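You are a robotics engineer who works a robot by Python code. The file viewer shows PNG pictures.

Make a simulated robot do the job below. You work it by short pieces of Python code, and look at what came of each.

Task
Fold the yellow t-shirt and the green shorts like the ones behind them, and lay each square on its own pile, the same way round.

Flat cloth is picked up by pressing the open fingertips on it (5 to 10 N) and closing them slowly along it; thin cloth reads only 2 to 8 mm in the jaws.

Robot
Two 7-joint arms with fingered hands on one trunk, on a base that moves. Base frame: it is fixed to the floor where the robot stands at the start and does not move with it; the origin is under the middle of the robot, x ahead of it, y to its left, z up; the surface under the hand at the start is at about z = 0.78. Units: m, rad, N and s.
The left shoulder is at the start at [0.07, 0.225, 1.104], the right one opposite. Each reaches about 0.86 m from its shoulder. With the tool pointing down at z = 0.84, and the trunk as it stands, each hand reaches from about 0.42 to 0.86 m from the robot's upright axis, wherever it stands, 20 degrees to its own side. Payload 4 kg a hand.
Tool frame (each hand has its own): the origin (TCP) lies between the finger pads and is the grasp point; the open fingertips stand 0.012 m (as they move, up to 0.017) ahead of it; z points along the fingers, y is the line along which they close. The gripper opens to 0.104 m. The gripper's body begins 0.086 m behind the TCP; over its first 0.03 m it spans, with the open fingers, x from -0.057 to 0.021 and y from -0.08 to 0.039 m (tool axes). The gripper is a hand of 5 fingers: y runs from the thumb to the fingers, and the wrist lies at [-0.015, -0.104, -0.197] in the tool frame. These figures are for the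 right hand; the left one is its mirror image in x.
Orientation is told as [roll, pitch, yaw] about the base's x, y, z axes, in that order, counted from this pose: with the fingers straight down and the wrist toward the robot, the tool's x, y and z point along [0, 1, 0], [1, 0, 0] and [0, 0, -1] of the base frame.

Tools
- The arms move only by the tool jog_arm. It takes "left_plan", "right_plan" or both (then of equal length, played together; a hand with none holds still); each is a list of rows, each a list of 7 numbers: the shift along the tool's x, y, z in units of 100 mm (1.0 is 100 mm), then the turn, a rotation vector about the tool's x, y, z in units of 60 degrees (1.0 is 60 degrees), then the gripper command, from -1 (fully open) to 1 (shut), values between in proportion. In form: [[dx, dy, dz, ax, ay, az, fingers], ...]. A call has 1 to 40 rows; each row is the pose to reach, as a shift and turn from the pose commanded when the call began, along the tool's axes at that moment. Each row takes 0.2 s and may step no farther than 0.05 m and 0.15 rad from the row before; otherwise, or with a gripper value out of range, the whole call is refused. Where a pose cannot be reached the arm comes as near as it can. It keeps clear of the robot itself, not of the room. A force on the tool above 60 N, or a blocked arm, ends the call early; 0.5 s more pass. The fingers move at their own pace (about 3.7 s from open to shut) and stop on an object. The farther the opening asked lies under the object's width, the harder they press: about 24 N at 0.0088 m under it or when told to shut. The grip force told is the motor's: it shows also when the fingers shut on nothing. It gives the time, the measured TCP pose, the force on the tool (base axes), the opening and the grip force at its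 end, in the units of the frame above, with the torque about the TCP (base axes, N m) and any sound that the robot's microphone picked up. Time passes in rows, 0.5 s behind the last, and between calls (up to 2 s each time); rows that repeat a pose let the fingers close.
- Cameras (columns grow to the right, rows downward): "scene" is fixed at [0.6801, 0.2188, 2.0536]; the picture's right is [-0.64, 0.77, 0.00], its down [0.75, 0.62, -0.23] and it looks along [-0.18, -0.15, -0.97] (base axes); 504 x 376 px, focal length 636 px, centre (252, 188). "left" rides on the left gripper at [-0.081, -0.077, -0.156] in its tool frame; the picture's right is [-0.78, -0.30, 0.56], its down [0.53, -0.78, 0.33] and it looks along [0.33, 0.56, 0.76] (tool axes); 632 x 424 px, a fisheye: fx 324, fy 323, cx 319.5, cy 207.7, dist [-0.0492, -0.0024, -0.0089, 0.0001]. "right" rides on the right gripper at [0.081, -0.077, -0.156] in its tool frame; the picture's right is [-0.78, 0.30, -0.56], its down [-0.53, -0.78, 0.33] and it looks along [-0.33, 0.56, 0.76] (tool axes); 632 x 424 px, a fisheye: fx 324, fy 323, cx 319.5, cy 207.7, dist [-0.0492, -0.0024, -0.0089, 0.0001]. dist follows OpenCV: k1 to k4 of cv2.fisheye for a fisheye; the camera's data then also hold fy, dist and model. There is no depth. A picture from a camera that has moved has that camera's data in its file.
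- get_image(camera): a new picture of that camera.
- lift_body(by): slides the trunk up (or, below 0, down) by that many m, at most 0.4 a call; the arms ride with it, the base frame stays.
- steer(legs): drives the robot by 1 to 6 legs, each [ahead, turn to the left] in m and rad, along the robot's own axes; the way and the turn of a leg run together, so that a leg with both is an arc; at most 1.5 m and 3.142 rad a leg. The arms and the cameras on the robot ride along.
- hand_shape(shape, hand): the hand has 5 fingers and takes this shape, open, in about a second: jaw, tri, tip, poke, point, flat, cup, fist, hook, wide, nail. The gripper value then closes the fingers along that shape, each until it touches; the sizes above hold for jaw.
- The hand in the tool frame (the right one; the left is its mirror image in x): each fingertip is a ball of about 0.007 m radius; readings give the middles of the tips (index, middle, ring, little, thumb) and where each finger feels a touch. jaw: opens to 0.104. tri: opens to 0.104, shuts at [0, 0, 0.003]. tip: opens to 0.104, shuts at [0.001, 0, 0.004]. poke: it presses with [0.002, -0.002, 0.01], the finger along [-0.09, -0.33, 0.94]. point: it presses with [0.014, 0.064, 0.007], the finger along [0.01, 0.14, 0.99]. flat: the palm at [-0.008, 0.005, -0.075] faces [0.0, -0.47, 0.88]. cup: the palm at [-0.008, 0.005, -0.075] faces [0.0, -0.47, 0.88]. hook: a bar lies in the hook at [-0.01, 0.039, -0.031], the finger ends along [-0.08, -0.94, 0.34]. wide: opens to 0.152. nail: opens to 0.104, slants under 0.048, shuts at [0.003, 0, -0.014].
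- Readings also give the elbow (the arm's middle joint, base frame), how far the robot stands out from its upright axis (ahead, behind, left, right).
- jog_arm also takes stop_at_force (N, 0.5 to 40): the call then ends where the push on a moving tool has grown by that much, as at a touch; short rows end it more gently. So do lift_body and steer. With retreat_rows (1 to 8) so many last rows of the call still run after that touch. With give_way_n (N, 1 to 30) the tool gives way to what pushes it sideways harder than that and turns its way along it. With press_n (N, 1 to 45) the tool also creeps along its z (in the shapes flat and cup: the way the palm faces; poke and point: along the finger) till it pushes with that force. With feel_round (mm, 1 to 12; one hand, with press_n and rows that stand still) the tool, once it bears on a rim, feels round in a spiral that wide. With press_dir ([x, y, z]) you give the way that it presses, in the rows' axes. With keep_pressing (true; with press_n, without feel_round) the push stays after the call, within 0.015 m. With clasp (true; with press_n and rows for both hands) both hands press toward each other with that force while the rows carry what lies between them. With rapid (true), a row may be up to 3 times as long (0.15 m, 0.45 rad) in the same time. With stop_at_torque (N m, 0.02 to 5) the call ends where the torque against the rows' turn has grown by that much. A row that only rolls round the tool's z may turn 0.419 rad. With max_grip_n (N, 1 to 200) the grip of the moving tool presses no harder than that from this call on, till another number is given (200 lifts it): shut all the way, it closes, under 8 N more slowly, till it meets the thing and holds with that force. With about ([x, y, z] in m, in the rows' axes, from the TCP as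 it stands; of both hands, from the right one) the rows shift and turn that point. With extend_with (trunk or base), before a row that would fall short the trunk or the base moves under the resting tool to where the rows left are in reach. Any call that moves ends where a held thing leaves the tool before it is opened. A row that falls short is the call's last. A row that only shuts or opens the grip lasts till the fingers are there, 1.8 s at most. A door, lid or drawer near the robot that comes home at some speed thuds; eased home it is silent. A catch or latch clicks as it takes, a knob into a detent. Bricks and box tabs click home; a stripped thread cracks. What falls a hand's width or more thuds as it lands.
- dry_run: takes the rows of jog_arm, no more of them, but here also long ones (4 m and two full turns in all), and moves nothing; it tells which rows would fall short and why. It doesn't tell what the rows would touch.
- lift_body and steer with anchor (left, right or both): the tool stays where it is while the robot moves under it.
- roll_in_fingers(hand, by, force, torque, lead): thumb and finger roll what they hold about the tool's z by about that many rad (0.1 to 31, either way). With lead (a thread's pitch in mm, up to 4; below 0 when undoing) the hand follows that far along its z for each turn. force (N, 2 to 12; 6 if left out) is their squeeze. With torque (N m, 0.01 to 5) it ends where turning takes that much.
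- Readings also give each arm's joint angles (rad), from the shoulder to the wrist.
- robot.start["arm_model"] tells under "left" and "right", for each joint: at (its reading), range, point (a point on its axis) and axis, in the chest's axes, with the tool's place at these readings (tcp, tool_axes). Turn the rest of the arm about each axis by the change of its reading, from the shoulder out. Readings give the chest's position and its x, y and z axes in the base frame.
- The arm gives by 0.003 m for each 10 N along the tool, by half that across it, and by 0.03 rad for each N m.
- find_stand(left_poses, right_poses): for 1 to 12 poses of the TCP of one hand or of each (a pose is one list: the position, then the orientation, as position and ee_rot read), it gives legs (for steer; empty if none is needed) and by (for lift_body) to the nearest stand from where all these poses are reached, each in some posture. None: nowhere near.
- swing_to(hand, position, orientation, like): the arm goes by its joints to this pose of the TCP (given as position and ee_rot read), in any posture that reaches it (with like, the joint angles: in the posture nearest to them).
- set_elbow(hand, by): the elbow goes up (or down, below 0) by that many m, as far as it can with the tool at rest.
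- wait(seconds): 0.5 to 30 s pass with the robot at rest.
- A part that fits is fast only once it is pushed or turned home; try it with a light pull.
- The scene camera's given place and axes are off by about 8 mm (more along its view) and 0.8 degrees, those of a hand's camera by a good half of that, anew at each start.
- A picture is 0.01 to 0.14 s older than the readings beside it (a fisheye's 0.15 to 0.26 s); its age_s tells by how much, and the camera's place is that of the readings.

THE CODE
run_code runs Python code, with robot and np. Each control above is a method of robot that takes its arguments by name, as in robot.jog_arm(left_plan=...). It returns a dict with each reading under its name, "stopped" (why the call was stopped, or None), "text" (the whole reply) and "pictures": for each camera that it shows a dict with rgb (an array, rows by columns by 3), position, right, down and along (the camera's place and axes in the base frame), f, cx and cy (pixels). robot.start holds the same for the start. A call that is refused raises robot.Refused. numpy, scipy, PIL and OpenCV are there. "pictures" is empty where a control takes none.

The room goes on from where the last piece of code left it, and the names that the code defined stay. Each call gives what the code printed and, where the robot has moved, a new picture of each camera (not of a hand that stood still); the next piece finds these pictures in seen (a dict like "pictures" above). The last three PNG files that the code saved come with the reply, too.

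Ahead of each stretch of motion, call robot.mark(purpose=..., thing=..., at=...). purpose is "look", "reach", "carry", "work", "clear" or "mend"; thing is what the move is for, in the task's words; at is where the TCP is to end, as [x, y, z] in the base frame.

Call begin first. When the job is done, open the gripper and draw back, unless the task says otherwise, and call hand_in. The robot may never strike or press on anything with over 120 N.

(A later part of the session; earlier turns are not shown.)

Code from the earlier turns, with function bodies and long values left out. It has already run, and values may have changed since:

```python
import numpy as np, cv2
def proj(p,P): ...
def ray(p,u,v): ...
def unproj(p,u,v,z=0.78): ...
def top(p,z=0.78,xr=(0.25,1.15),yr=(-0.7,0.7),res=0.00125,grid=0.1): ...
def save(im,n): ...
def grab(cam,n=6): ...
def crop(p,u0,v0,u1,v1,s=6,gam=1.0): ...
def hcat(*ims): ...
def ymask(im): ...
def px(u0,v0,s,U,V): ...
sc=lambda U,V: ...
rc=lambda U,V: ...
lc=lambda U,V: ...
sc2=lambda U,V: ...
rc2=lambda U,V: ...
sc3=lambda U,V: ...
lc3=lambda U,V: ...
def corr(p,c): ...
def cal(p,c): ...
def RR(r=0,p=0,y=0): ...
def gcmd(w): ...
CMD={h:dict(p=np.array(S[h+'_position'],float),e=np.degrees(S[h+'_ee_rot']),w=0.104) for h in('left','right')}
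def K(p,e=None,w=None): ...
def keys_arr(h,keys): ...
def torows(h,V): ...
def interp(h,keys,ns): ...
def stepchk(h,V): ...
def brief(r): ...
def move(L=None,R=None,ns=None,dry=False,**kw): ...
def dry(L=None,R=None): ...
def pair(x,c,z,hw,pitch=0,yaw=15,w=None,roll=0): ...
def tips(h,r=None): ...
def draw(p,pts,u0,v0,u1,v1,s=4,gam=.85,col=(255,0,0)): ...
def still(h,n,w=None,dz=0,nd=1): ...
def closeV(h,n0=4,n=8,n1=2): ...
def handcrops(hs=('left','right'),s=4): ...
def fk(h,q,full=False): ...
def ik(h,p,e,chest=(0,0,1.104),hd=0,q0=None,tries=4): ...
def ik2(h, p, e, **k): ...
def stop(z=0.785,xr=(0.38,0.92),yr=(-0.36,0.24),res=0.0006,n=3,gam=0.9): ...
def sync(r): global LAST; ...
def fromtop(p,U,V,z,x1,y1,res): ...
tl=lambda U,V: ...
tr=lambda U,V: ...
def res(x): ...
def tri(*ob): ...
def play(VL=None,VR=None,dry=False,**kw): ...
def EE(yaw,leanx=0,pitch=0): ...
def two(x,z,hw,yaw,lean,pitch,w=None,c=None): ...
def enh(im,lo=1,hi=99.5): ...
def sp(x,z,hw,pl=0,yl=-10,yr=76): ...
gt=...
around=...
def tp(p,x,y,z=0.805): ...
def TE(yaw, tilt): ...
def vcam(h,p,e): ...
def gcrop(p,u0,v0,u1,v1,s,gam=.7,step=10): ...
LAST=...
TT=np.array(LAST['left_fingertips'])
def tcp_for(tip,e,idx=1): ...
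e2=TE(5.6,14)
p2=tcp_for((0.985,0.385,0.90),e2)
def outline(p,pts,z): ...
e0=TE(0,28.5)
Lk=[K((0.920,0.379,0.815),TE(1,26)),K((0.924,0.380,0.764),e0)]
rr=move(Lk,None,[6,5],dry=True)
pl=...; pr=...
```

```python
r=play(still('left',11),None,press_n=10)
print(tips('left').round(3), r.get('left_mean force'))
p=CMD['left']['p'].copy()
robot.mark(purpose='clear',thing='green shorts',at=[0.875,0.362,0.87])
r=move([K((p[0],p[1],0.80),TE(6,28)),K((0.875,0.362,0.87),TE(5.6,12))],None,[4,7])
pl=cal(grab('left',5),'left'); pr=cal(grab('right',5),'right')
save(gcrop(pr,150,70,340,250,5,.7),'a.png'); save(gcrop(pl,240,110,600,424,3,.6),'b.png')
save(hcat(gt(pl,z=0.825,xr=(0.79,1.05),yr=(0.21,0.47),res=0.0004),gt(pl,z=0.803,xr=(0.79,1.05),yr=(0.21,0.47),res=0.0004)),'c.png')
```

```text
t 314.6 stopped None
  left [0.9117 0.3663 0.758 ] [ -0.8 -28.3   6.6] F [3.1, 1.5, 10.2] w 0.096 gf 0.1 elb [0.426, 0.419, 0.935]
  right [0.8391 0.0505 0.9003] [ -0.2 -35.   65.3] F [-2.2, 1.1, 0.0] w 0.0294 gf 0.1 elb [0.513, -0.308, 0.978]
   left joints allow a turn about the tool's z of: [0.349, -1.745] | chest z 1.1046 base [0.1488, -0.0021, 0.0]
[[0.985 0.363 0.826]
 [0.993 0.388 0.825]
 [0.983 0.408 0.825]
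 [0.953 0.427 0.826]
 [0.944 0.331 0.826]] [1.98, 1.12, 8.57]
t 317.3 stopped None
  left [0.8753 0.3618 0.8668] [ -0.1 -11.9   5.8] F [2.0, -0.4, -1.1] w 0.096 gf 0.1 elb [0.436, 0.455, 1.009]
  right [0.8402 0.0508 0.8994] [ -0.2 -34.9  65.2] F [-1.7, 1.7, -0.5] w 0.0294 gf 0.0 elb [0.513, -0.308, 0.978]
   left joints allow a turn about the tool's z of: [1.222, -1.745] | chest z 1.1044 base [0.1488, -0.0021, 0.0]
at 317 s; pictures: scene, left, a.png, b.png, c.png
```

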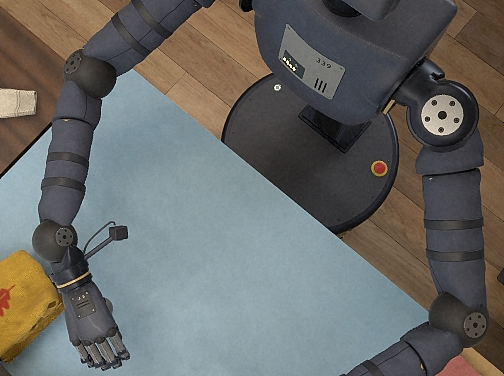

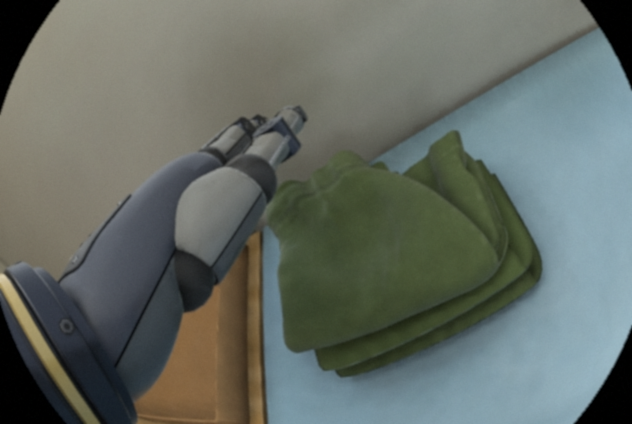

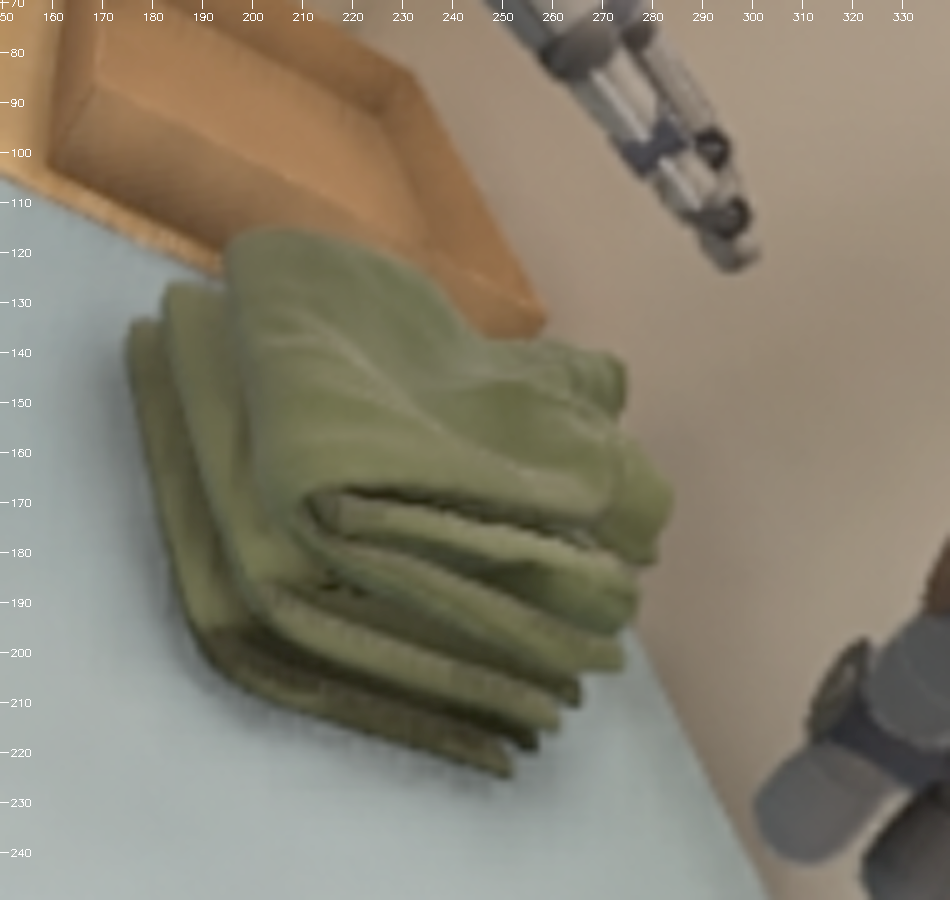

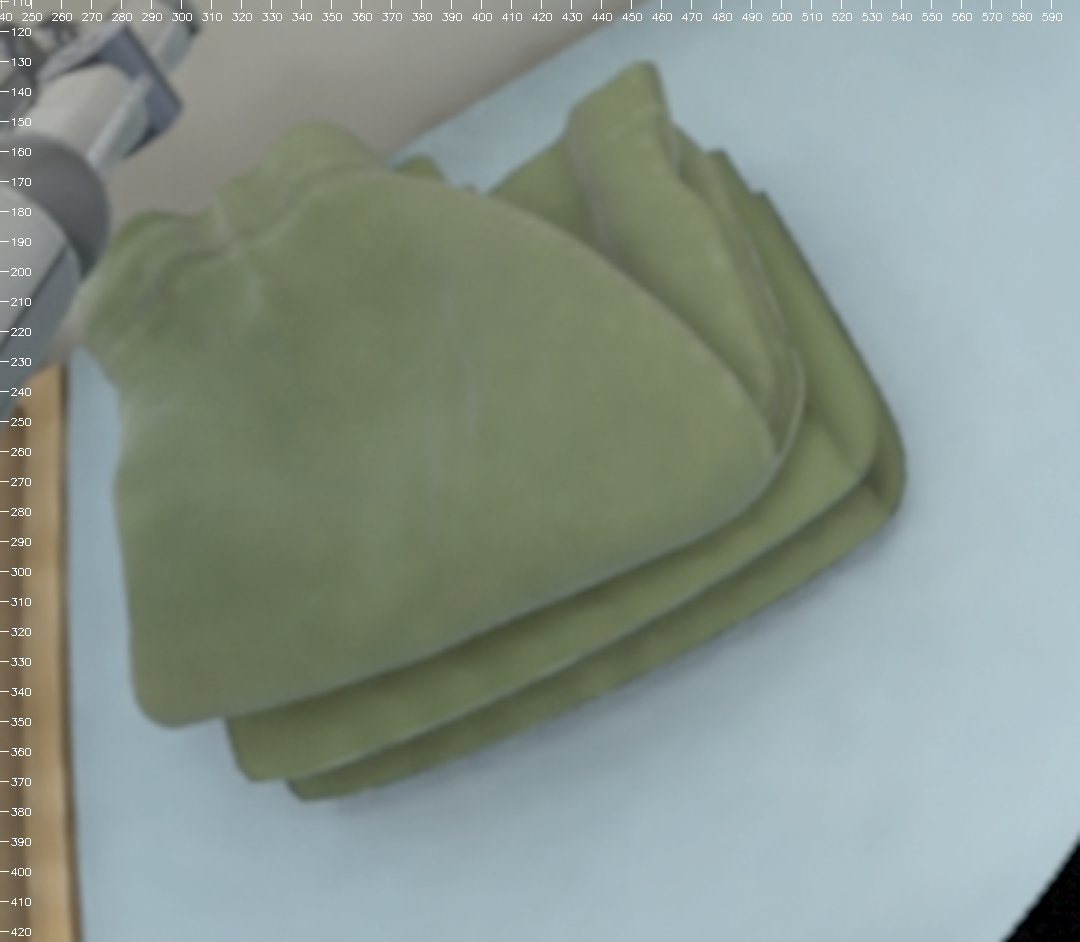

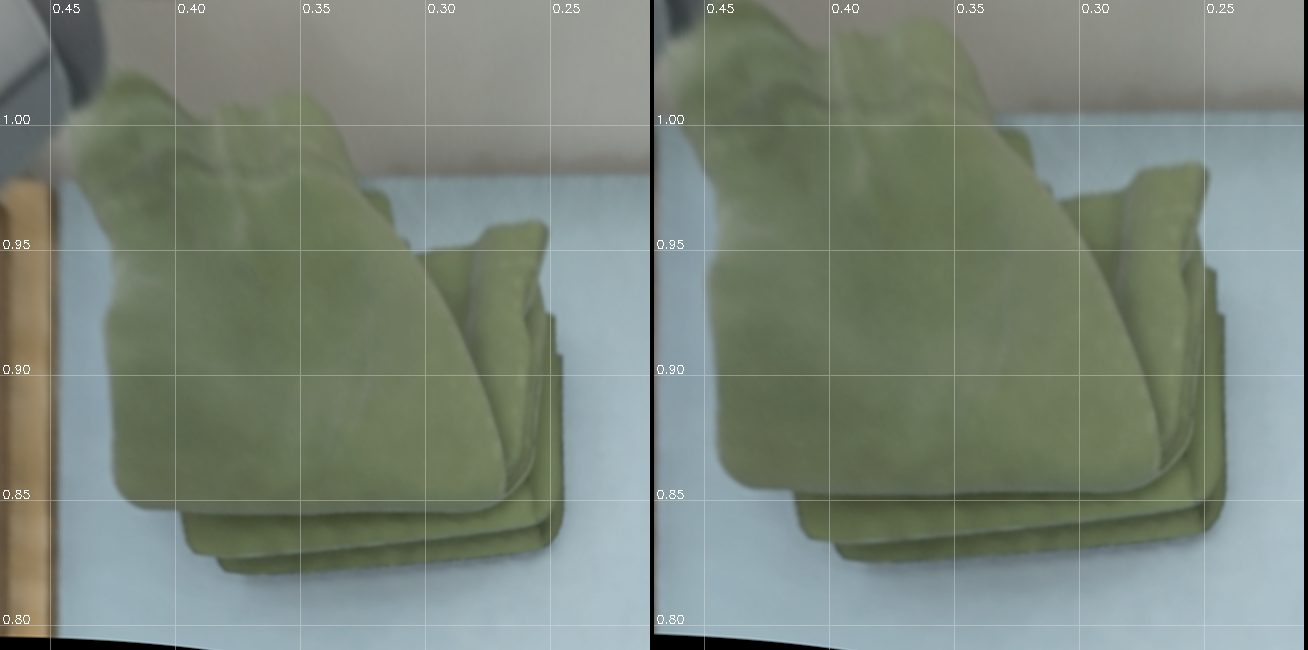

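```python
print('packet near-left',tri((pl,(290,348)),(pr,(196,119))))
print('pile near-left',tri((pl,(321,367)),(pr,(184,127))))
print('inner fold',tri((pl,(498,262)),(pr,(211,171))))
print('waist right',tri((pl,(346,151)),(pr,(284,170))))
print('waist left',tri((pl,(290,181)),(pr,(274,142))))
print('leg corner',tri((pl,(455,131)),(pr,(277,189))))
print('pile leg corner',tri((pl,(480,160)),(pr,(261,214))),'pile bottom',tri((pl,(494,174)),(pr,(251,224))))
for uv in [(205,115),(220,117),(235,124),(247,137),(272,141)]:
    d=ray(pr,*uv); o=pr['position']; print(uv,(o+d*(0.41-o[1])/d[1]).round(3))
Lk=[K((0.78,0.35,0.92),TE(4,12)),K((0.66,0.32,0.95),TE(0,10))]
Rk=[K((0.75,-0.05,0.93),TE(48,28),0.06),K((0.66,-0.17,0.96),TE(15,15),0.104)]
rr=move(Lk,Rk,[7,9],dry=True)
```

```text
packet near-left (array([0.8537, 0.4243, 0.8193]), [[0.0, 0.0], [0.0, 0.0]])
pile near-left (array([0.838 , 0.4088, 0.8043]), [[0.0, -0.9], [-0.4, -0.2]])
inner fold (array([0.8554, 0.2683, 0.8225]), [[-0.4, -2.6], [-1.2, -0.2]])
waist right (array([0.9919, 0.3374, 0.8386]), [[-0.5, -1.3], [-0.7, 0.2]])
waist left (array([0.974 , 0.3833, 0.8573]), [[-0.6, -1.4], [-0.8, 0.2]])
leg corner (array([0.9414, 0.2541, 0.8427]), [[-0.1, -0.4], [-0.2, 0.0]])
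pile leg corner (array([0.9402, 0.2461, 0.8046]), [[-0.1, -0.2], [-0.1, 0.0]]) pile bottom (array([0.9334, 0.2405, 0.7888]), [[0.1, 0.3], [0.2, -0.0]])
(205, 115) [0.858 0.41  0.837]
(220, 117) [0.882 0.41  0.845]
(235, 124) [0.911 0.41  0.846]
(247, 137) [0.943 0.41  0.836]
(272, 141) [0.987 0.41  0.85 ]
{'left': (np.float64(0.021), 0.012), 'right': (np.float64(0.026), 0.092)}
every row is in reach
left fingertips at the last pose, as now bent (base frame): [[0.751, 0.308, 0.991], [0.761, 0.331, 0.988], [0.753, 0.353, 0.991], [0.728, 0.375, 1.0], [0.707, 0.28, 1.006]]
right fingertips at the last pose, as now bent (base frame): [[0.679, -0.159, 0.962], [0.685, -0.175, 0.962], [0.689, -0.192, 0.966], [0.691, -0.207, 0.978], [0.64, -0.176, 0.952]]
at 317 s; pictures: scene
```

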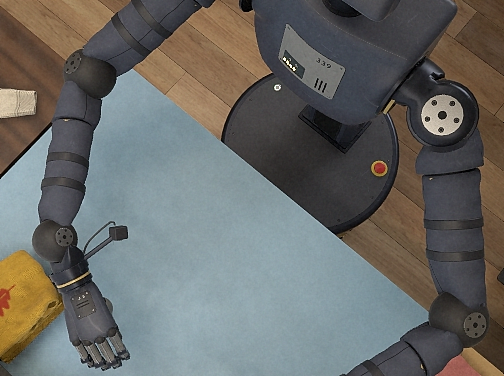

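```python
e=TE(-8,24)
Lk=[K((0.902,0.381,0.815),TE(-5,21)),K((0.908,0.385,0.768),e)]
rr=move(Lk,None,[6,5],dry=True)
if 'every row is in reach' in rr['text']:
    robot.mark(purpose='work',thing='green shorts',at=[0.908,0.385,0.755])
    r=move(Lk,None,[6,5])
    r=play(still('left',17),None,press_n=11)
    print(tips('left').round(3), r.get('left_mean force'))
    pl=cal(grab('left',3),'left'); pr=cal(grab('right',3),'right')
    save(gcrop(pr,130,70,340,250,5,.7),'a.png')
```

```text
{'left': (np.float64(0.014), 0.055)}
every row is in reach
left fingertips at the last pose, as now bent (base frame): [[0.983, 0.363, 0.83], [0.997, 0.384, 0.829], [0.992, 0.407, 0.83], [0.969, 0.433, 0.832], [0.934, 0.342, 0.834]]
t 319.9 stopped None
  left [0.9081 0.3859 0.7679] [  0.  -23.8  -7.8] F [1.1, 0.3, 1.7] w 0.096 gf 0.0 elb [0.432, 0.4381, 0.968]
  right [0.8401 0.0508 0.8994] [ -0.2 -34.9  65.2] F [-1.9, 1.6, -0.5] w 0.0294 gf 0.2 elb [0.513, -0.308, 0.978]
   left joints allow a turn about the tool's z of: [0.0, 0.0] | chest z 1.1044 base [0.1488, -0.0021, 0.0]
t 323.6 stopped None
  left [0.9077 0.3847 0.7582] [ -0.6 -24.7  -7.3] F [2.6, -0.2, 9.9] w 0.096 gf 0.1 elb [0.433, 0.433, 0.962]
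  right [0.8389 0.05   0.9005] [ -0.2 -35.   65.3] F [-2.1, 1.9, -0.5] w 0.0294 gf 0.0 elb [0.513, -0.308, 0.978]
   left joints allow a turn about the tool's z of: [0.0, 0.0] | chest z 1.1044 base [0.1488, -0.0021, 0.0]
[[0.983 0.364 0.821]
 [0.996 0.384 0.821]
 [0.989 0.408 0.82 ]
 [0.967 0.433 0.823]
 [0.935 0.341 0.825]] [2.43, -0.17, 7.63]
at 324 s; pictures: scene, left, a.png
```

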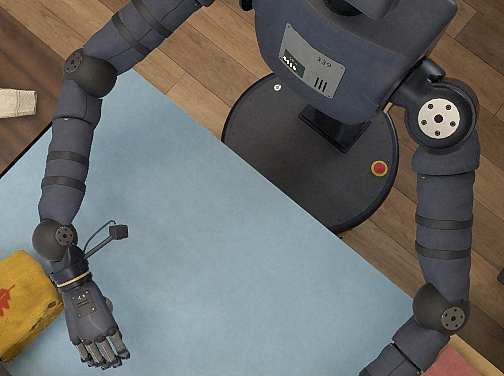

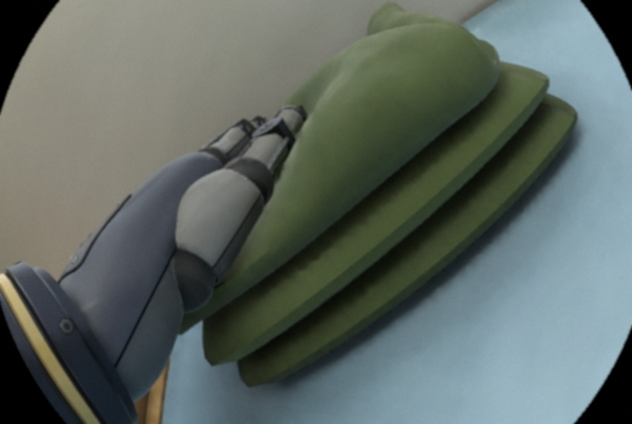

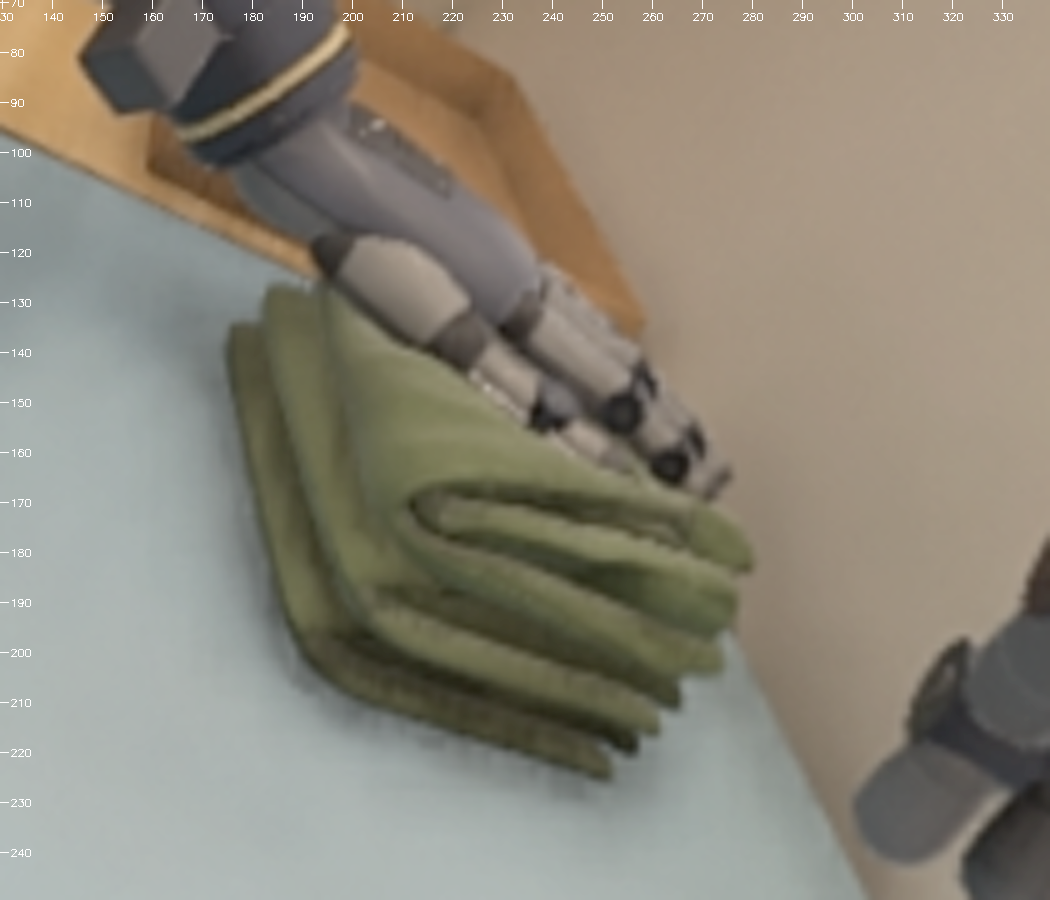

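```python
p=CMD['left']['p'].copy()
Lk=[K((p[0],p[1],0.80),TE(-7,24)),K((0.86,0.365,0.88),TE(2,12))]
rr=move(Lk,None,[4,7],dry=True)
if 'every row is in reach' in rr['text']:
    robot.mark(purpose='clear',thing='green shorts',at=[0.86,0.365,0.88])
    r=move(Lk,None,[4,7])
    pl=cal(grab('left',5),'left'); pr=cal(grab('right',5),'right')
    save(gcrop(pr,150,70,340,250,5,.7),'a.png'); save(gcrop(pl,240,100,600,424,3,.6),'b.png')
    save(hcat(gt(pl,z=0.825,xr=(0.79,1.05),yr=(0.21,0.47),res=0.0004),gt(pl,z=0.803,xr=(0.79,1.05),yr=(0.21,0.47),res=0.0004)),'c.png')
```

```text
{'left': (np.float64(0.018), 0.055)}
every row is in reach
left fingertips at the last pose, as now bent (base frame): [[0.948, 0.357, 0.919], [0.958, 0.38, 0.916], [0.948, 0.402, 0.918], [0.923, 0.423, 0.926], [0.907, 0.328, 0.932]]
!! resync left [-0.0007  0.0006 -0.0054]
t 326.3 stopped None
  left [0.8593 0.3656 0.8746] [  0.1 -12.1   2. ] F [2.4, 0.3, -1.6] w 0.0 gf 0.1 elb [0.421, 0.468, 1.007]
  right [0.8402 0.0509 0.8994] [ -0.2 -34.9  65.2] F [-1.6, 2.2, -0.2] w 0.0294 gf 0.0 elb [0.513, -0.308, 0.978]
   left joints allow a turn about the tool's z of: [1.222, -1.92] | chest z 1.1044 base [0.1488, -0.0021, 0.0]
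at 326 s; pictures: scene, left, a.png, b.png, c.png
```

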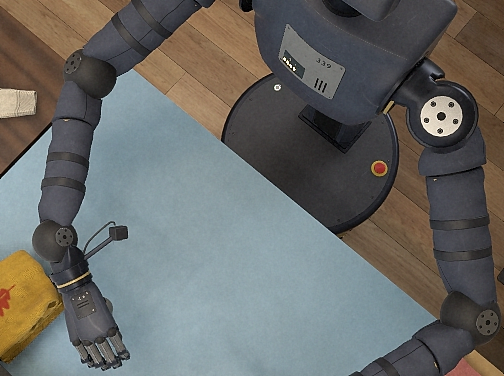

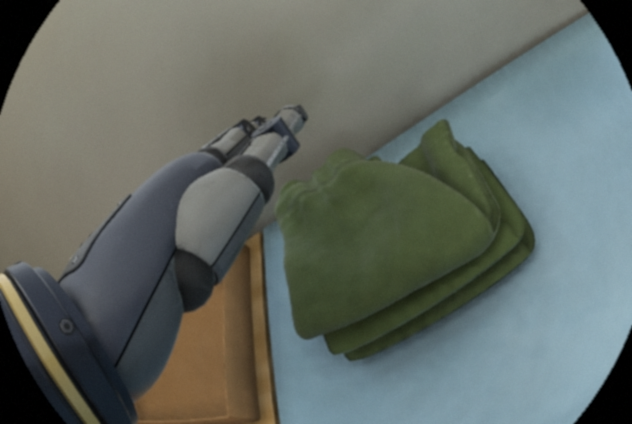

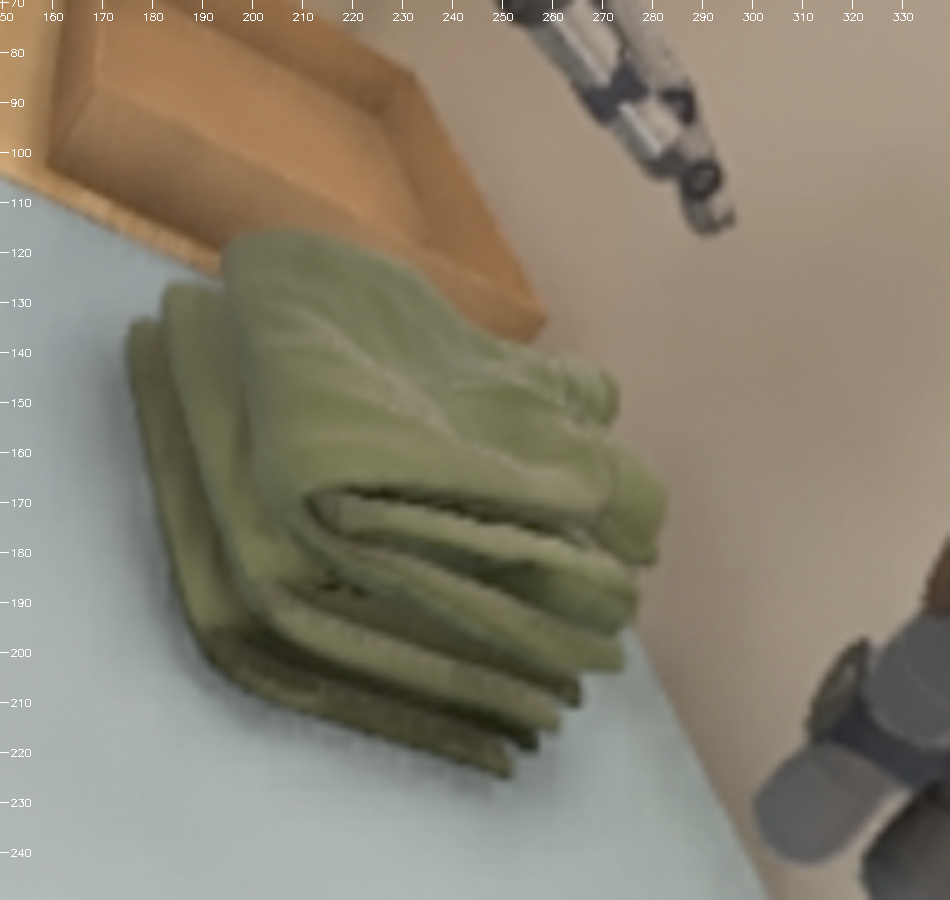

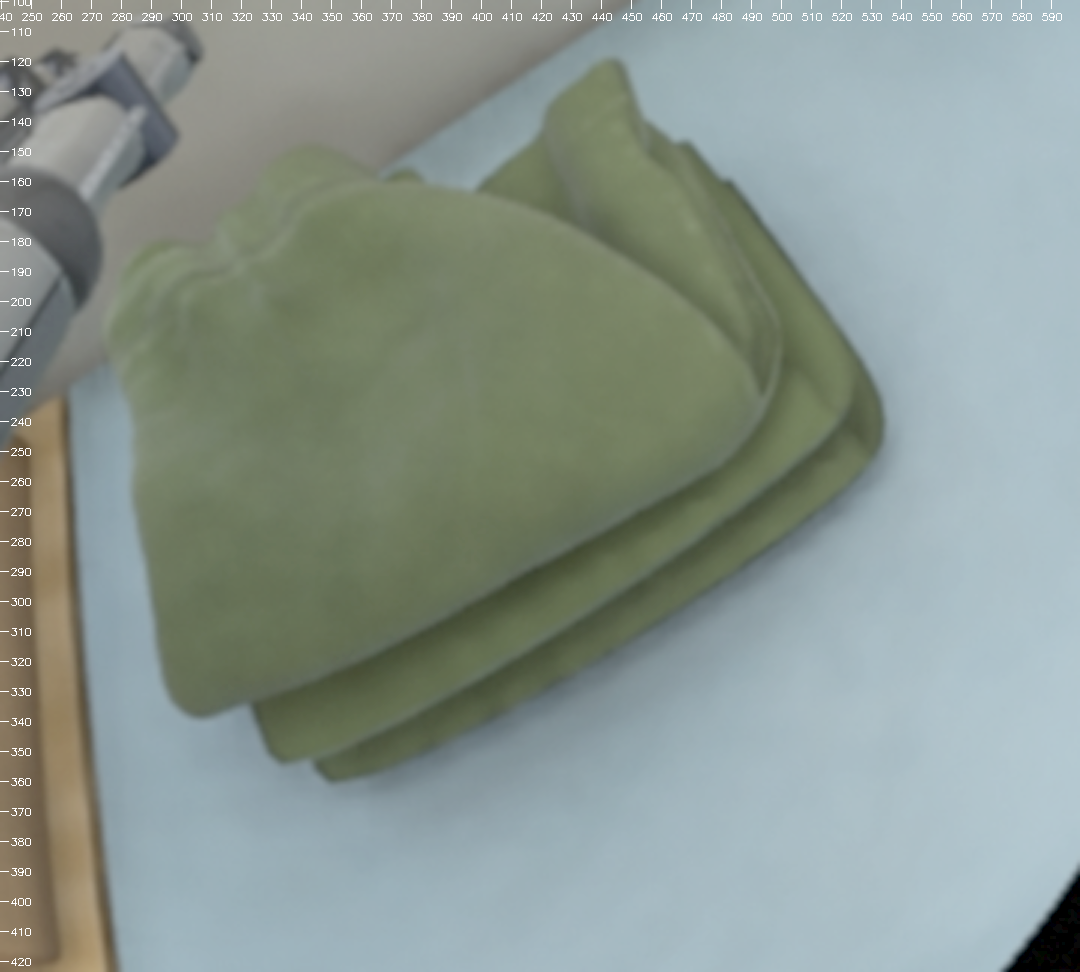

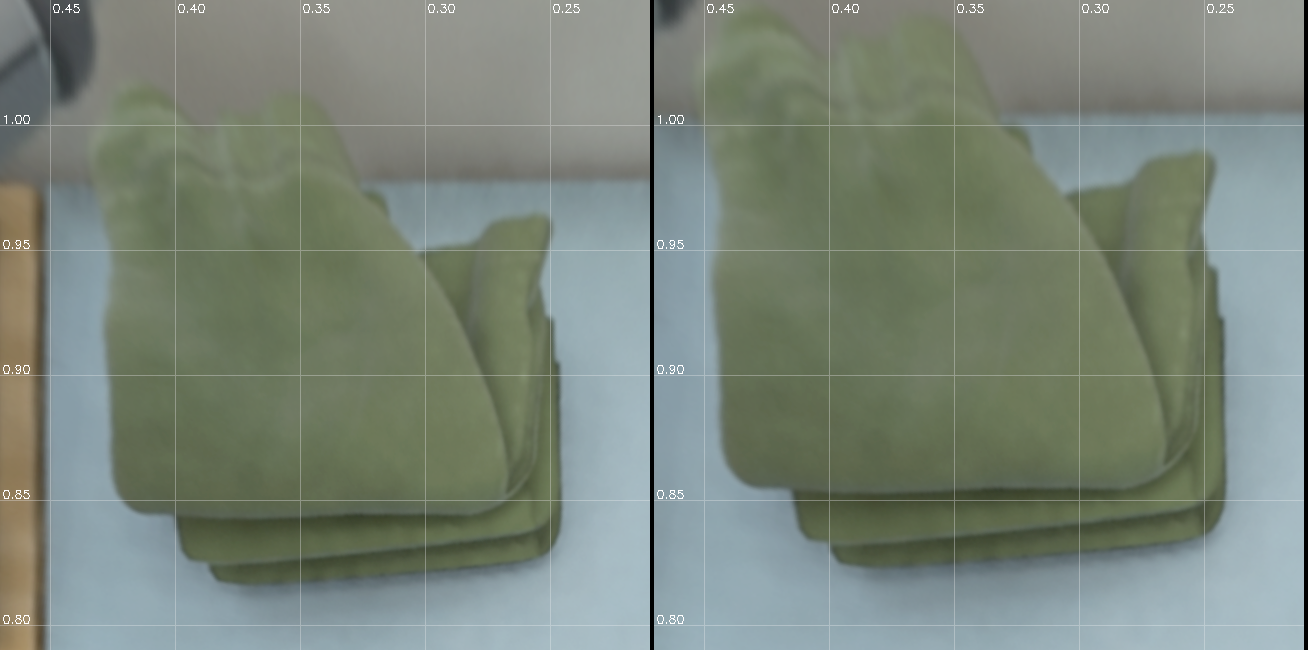

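```python
Lk=[K((0.77,0.35,0.92),TE(1,11)),K((0.66,0.32,0.95),TE(0,10))]
Rk=[K((0.75,-0.05,0.93),TE(48,28),0.06),K((0.66,-0.17,0.96),TE(15,15),0.104)]
rr=move(Lk,Rk,[7,9],dry=True)
if 'every row is in reach' in rr['text']:
    robot.mark(purpose='clear',thing='green shorts',at=[0.66,0.32,0.95])
    r=move(Lk,Rk,[7,9])
    pl=cal(grab('left',5),'left'); pr=cal(grab('right',5),'right')
    save(hcat(around(pr,(0.93,-0.17,0.81),90,4,.7),around(pl,(0.92,0.34,0.81),90,4,.7)),'a.png')
    save(hcat(gt(pr,z=0.82,xr=(0.78,1.06),yr=(-0.32,-0.03),res=0.0005),stop(z=0.82,xr=(0.78,1.06),yr=(-0.32,-0.03),res=0.0005)),'b.png')
    print(r['left_grip_width'],r['right_grip_width'],r['left_shape'])
```

```text
{'left': (np.float64(0.019), 0.005), 'right': (np.float64(0.026), 0.092)}
every row is in reach
left fingertips at the last pose, as now bent (base frame): [[0.75, 0.308, 0.991], [0.761, 0.33, 0.988], [0.751, 0.353, 0.99], [0.727, 0.375, 0.999], [0.708, 0.28, 1.006]]
right fingertips at the last pose, as now bent (base frame): [[0.679, -0.159, 0.962], [0.685, -0.175, 0.962], [0.689, -0.192, 0.966], [0.691, -0.207, 0.978], [0.64, -0.176, 0.952]]
t 330.1 stopped None
  left [0.6601 0.3201 0.9497] [-0.1 -9.9  0.2] F [2.5, -0.3, 0.1] w 0.0 gf 0.0 elb [0.3, 0.543, 1.067]
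  right [ 0.66   -0.1708  0.9607] [  0.  -15.1  14.9] F [-0.5, 1.7, -0.4] w 0.1037 gf 0.1 elb [0.394, -0.5, 1.05]
   left joints allow a turn about the tool's z of: [3.665, -2.094] | right joints allow a turn about the tool's z of: [1.92, -3.84] | chest z 1.1048 base [0.1488, -0.0021, 0.0]
0.0 0.1037 flat
at 330 s; pictures: scene, right, left, a.png, b.png
```

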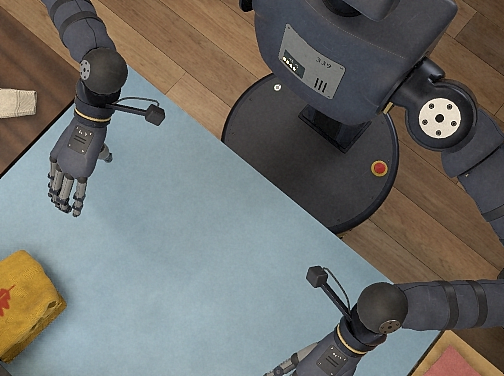

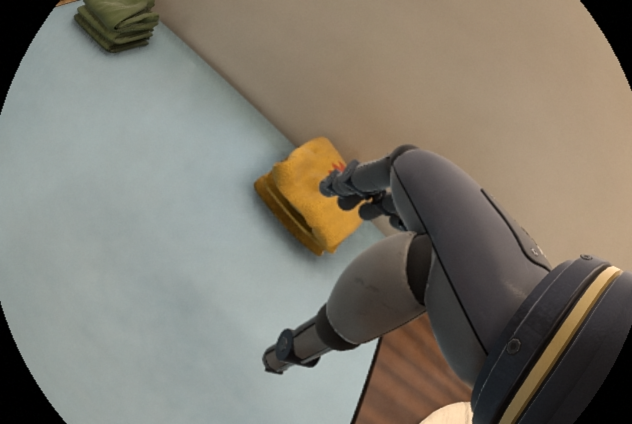

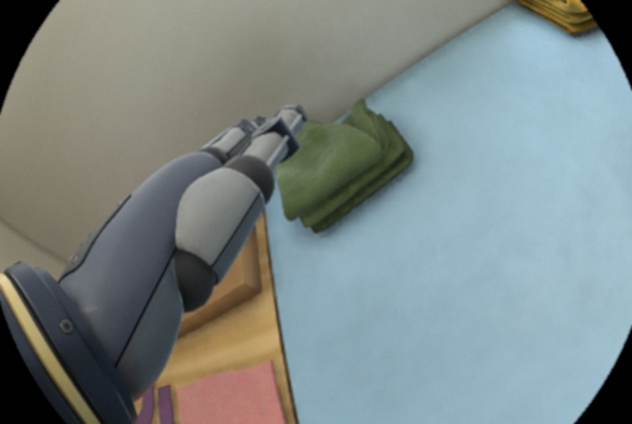

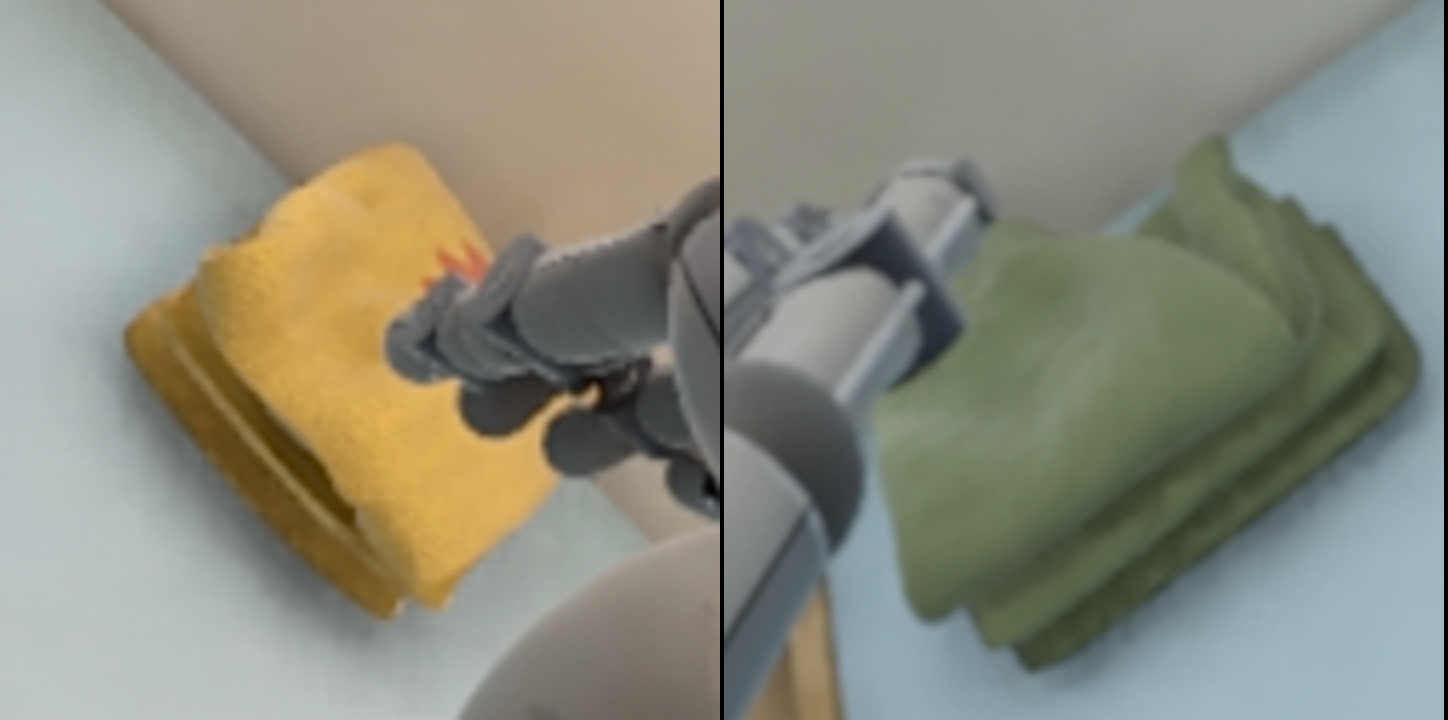

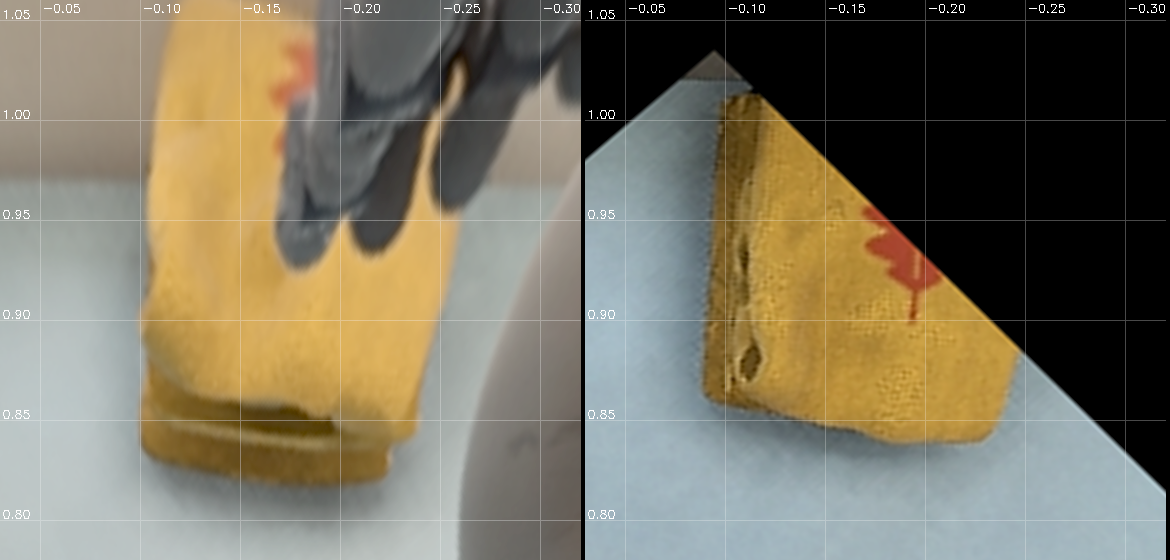

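```python
robot.mark(purpose='clear',thing='green shorts',at=[0.66,0.32,0.95])
r=robot.hand_shape(shape='jaw',hand='left'); LAST=r; CMD['left']['w']=0.104; brief(r)
pl=cal(grab('left',4),'left'); pr=cal(grab('right',4),'right')
save(hcat(around(pr,(0.93,-0.17,0.81),90,4,.7),around(pl,(0.92,0.34,0.81),90,4,.7)),'a.png')
```

```text
t 331.0 stopped None
  left [0.6601 0.32   0.9496] [-0.1 -9.9  0.2] F [2.4, -0.2, 0.2] w 0.0998 gf 0.1 elb [0.3, 0.543, 1.067]
  right [ 0.6601 -0.1707  0.9604] [  0.  -15.   14.9] F [-0.6, 1.5, -0.5] w 0.1037 gf 0.1 elb [0.394, -0.5, 1.05]
    | chest z 1.1048 base [0.1488, -0.0021, 0.0]
at 331 s; pictures: scene, left, a.png
```

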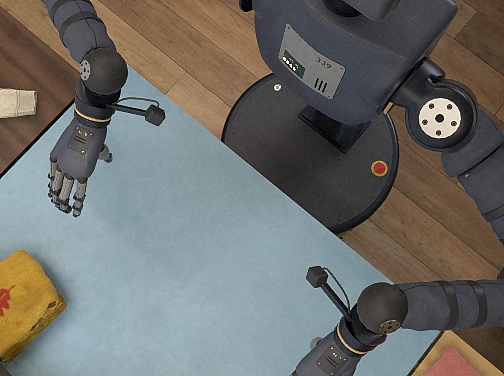

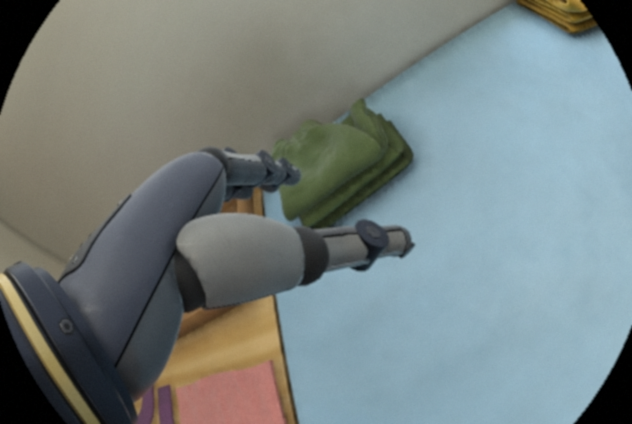

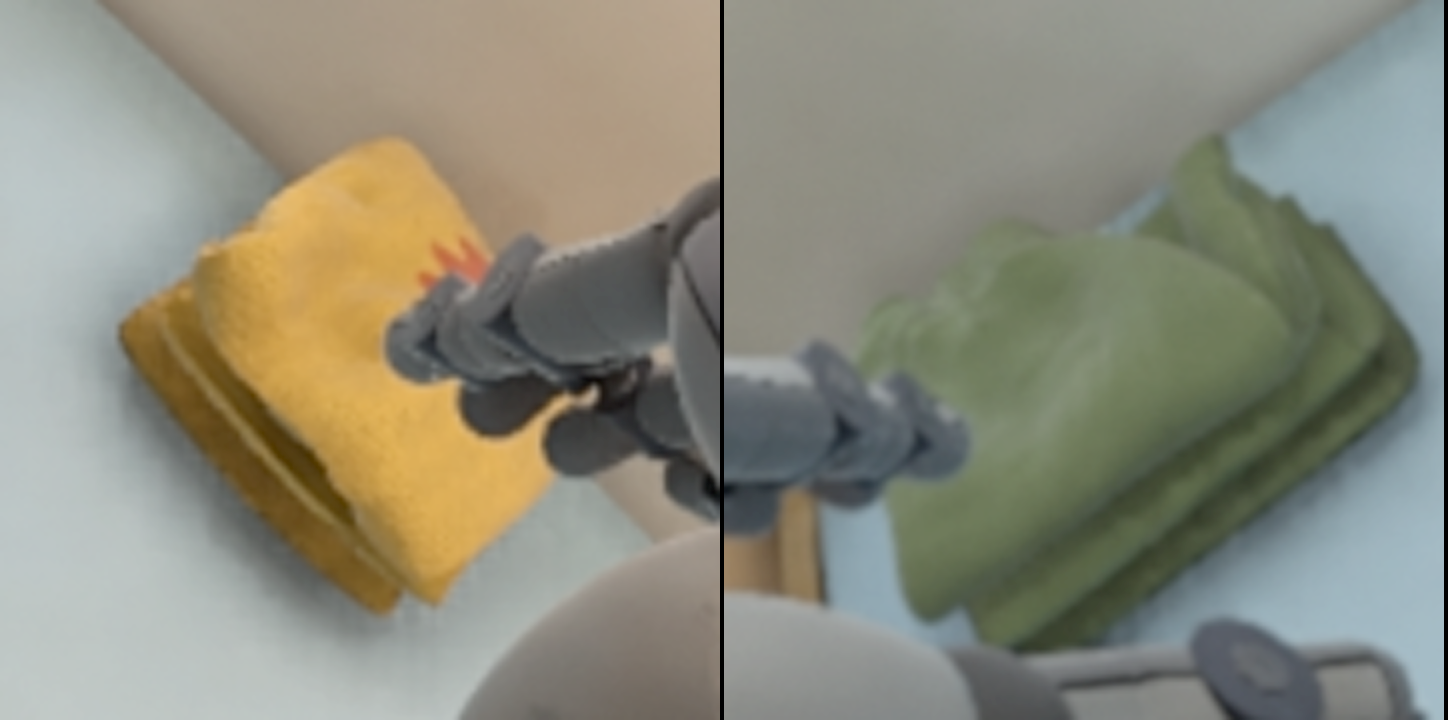

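Request:
hand_in()

```text
Handed in.
```

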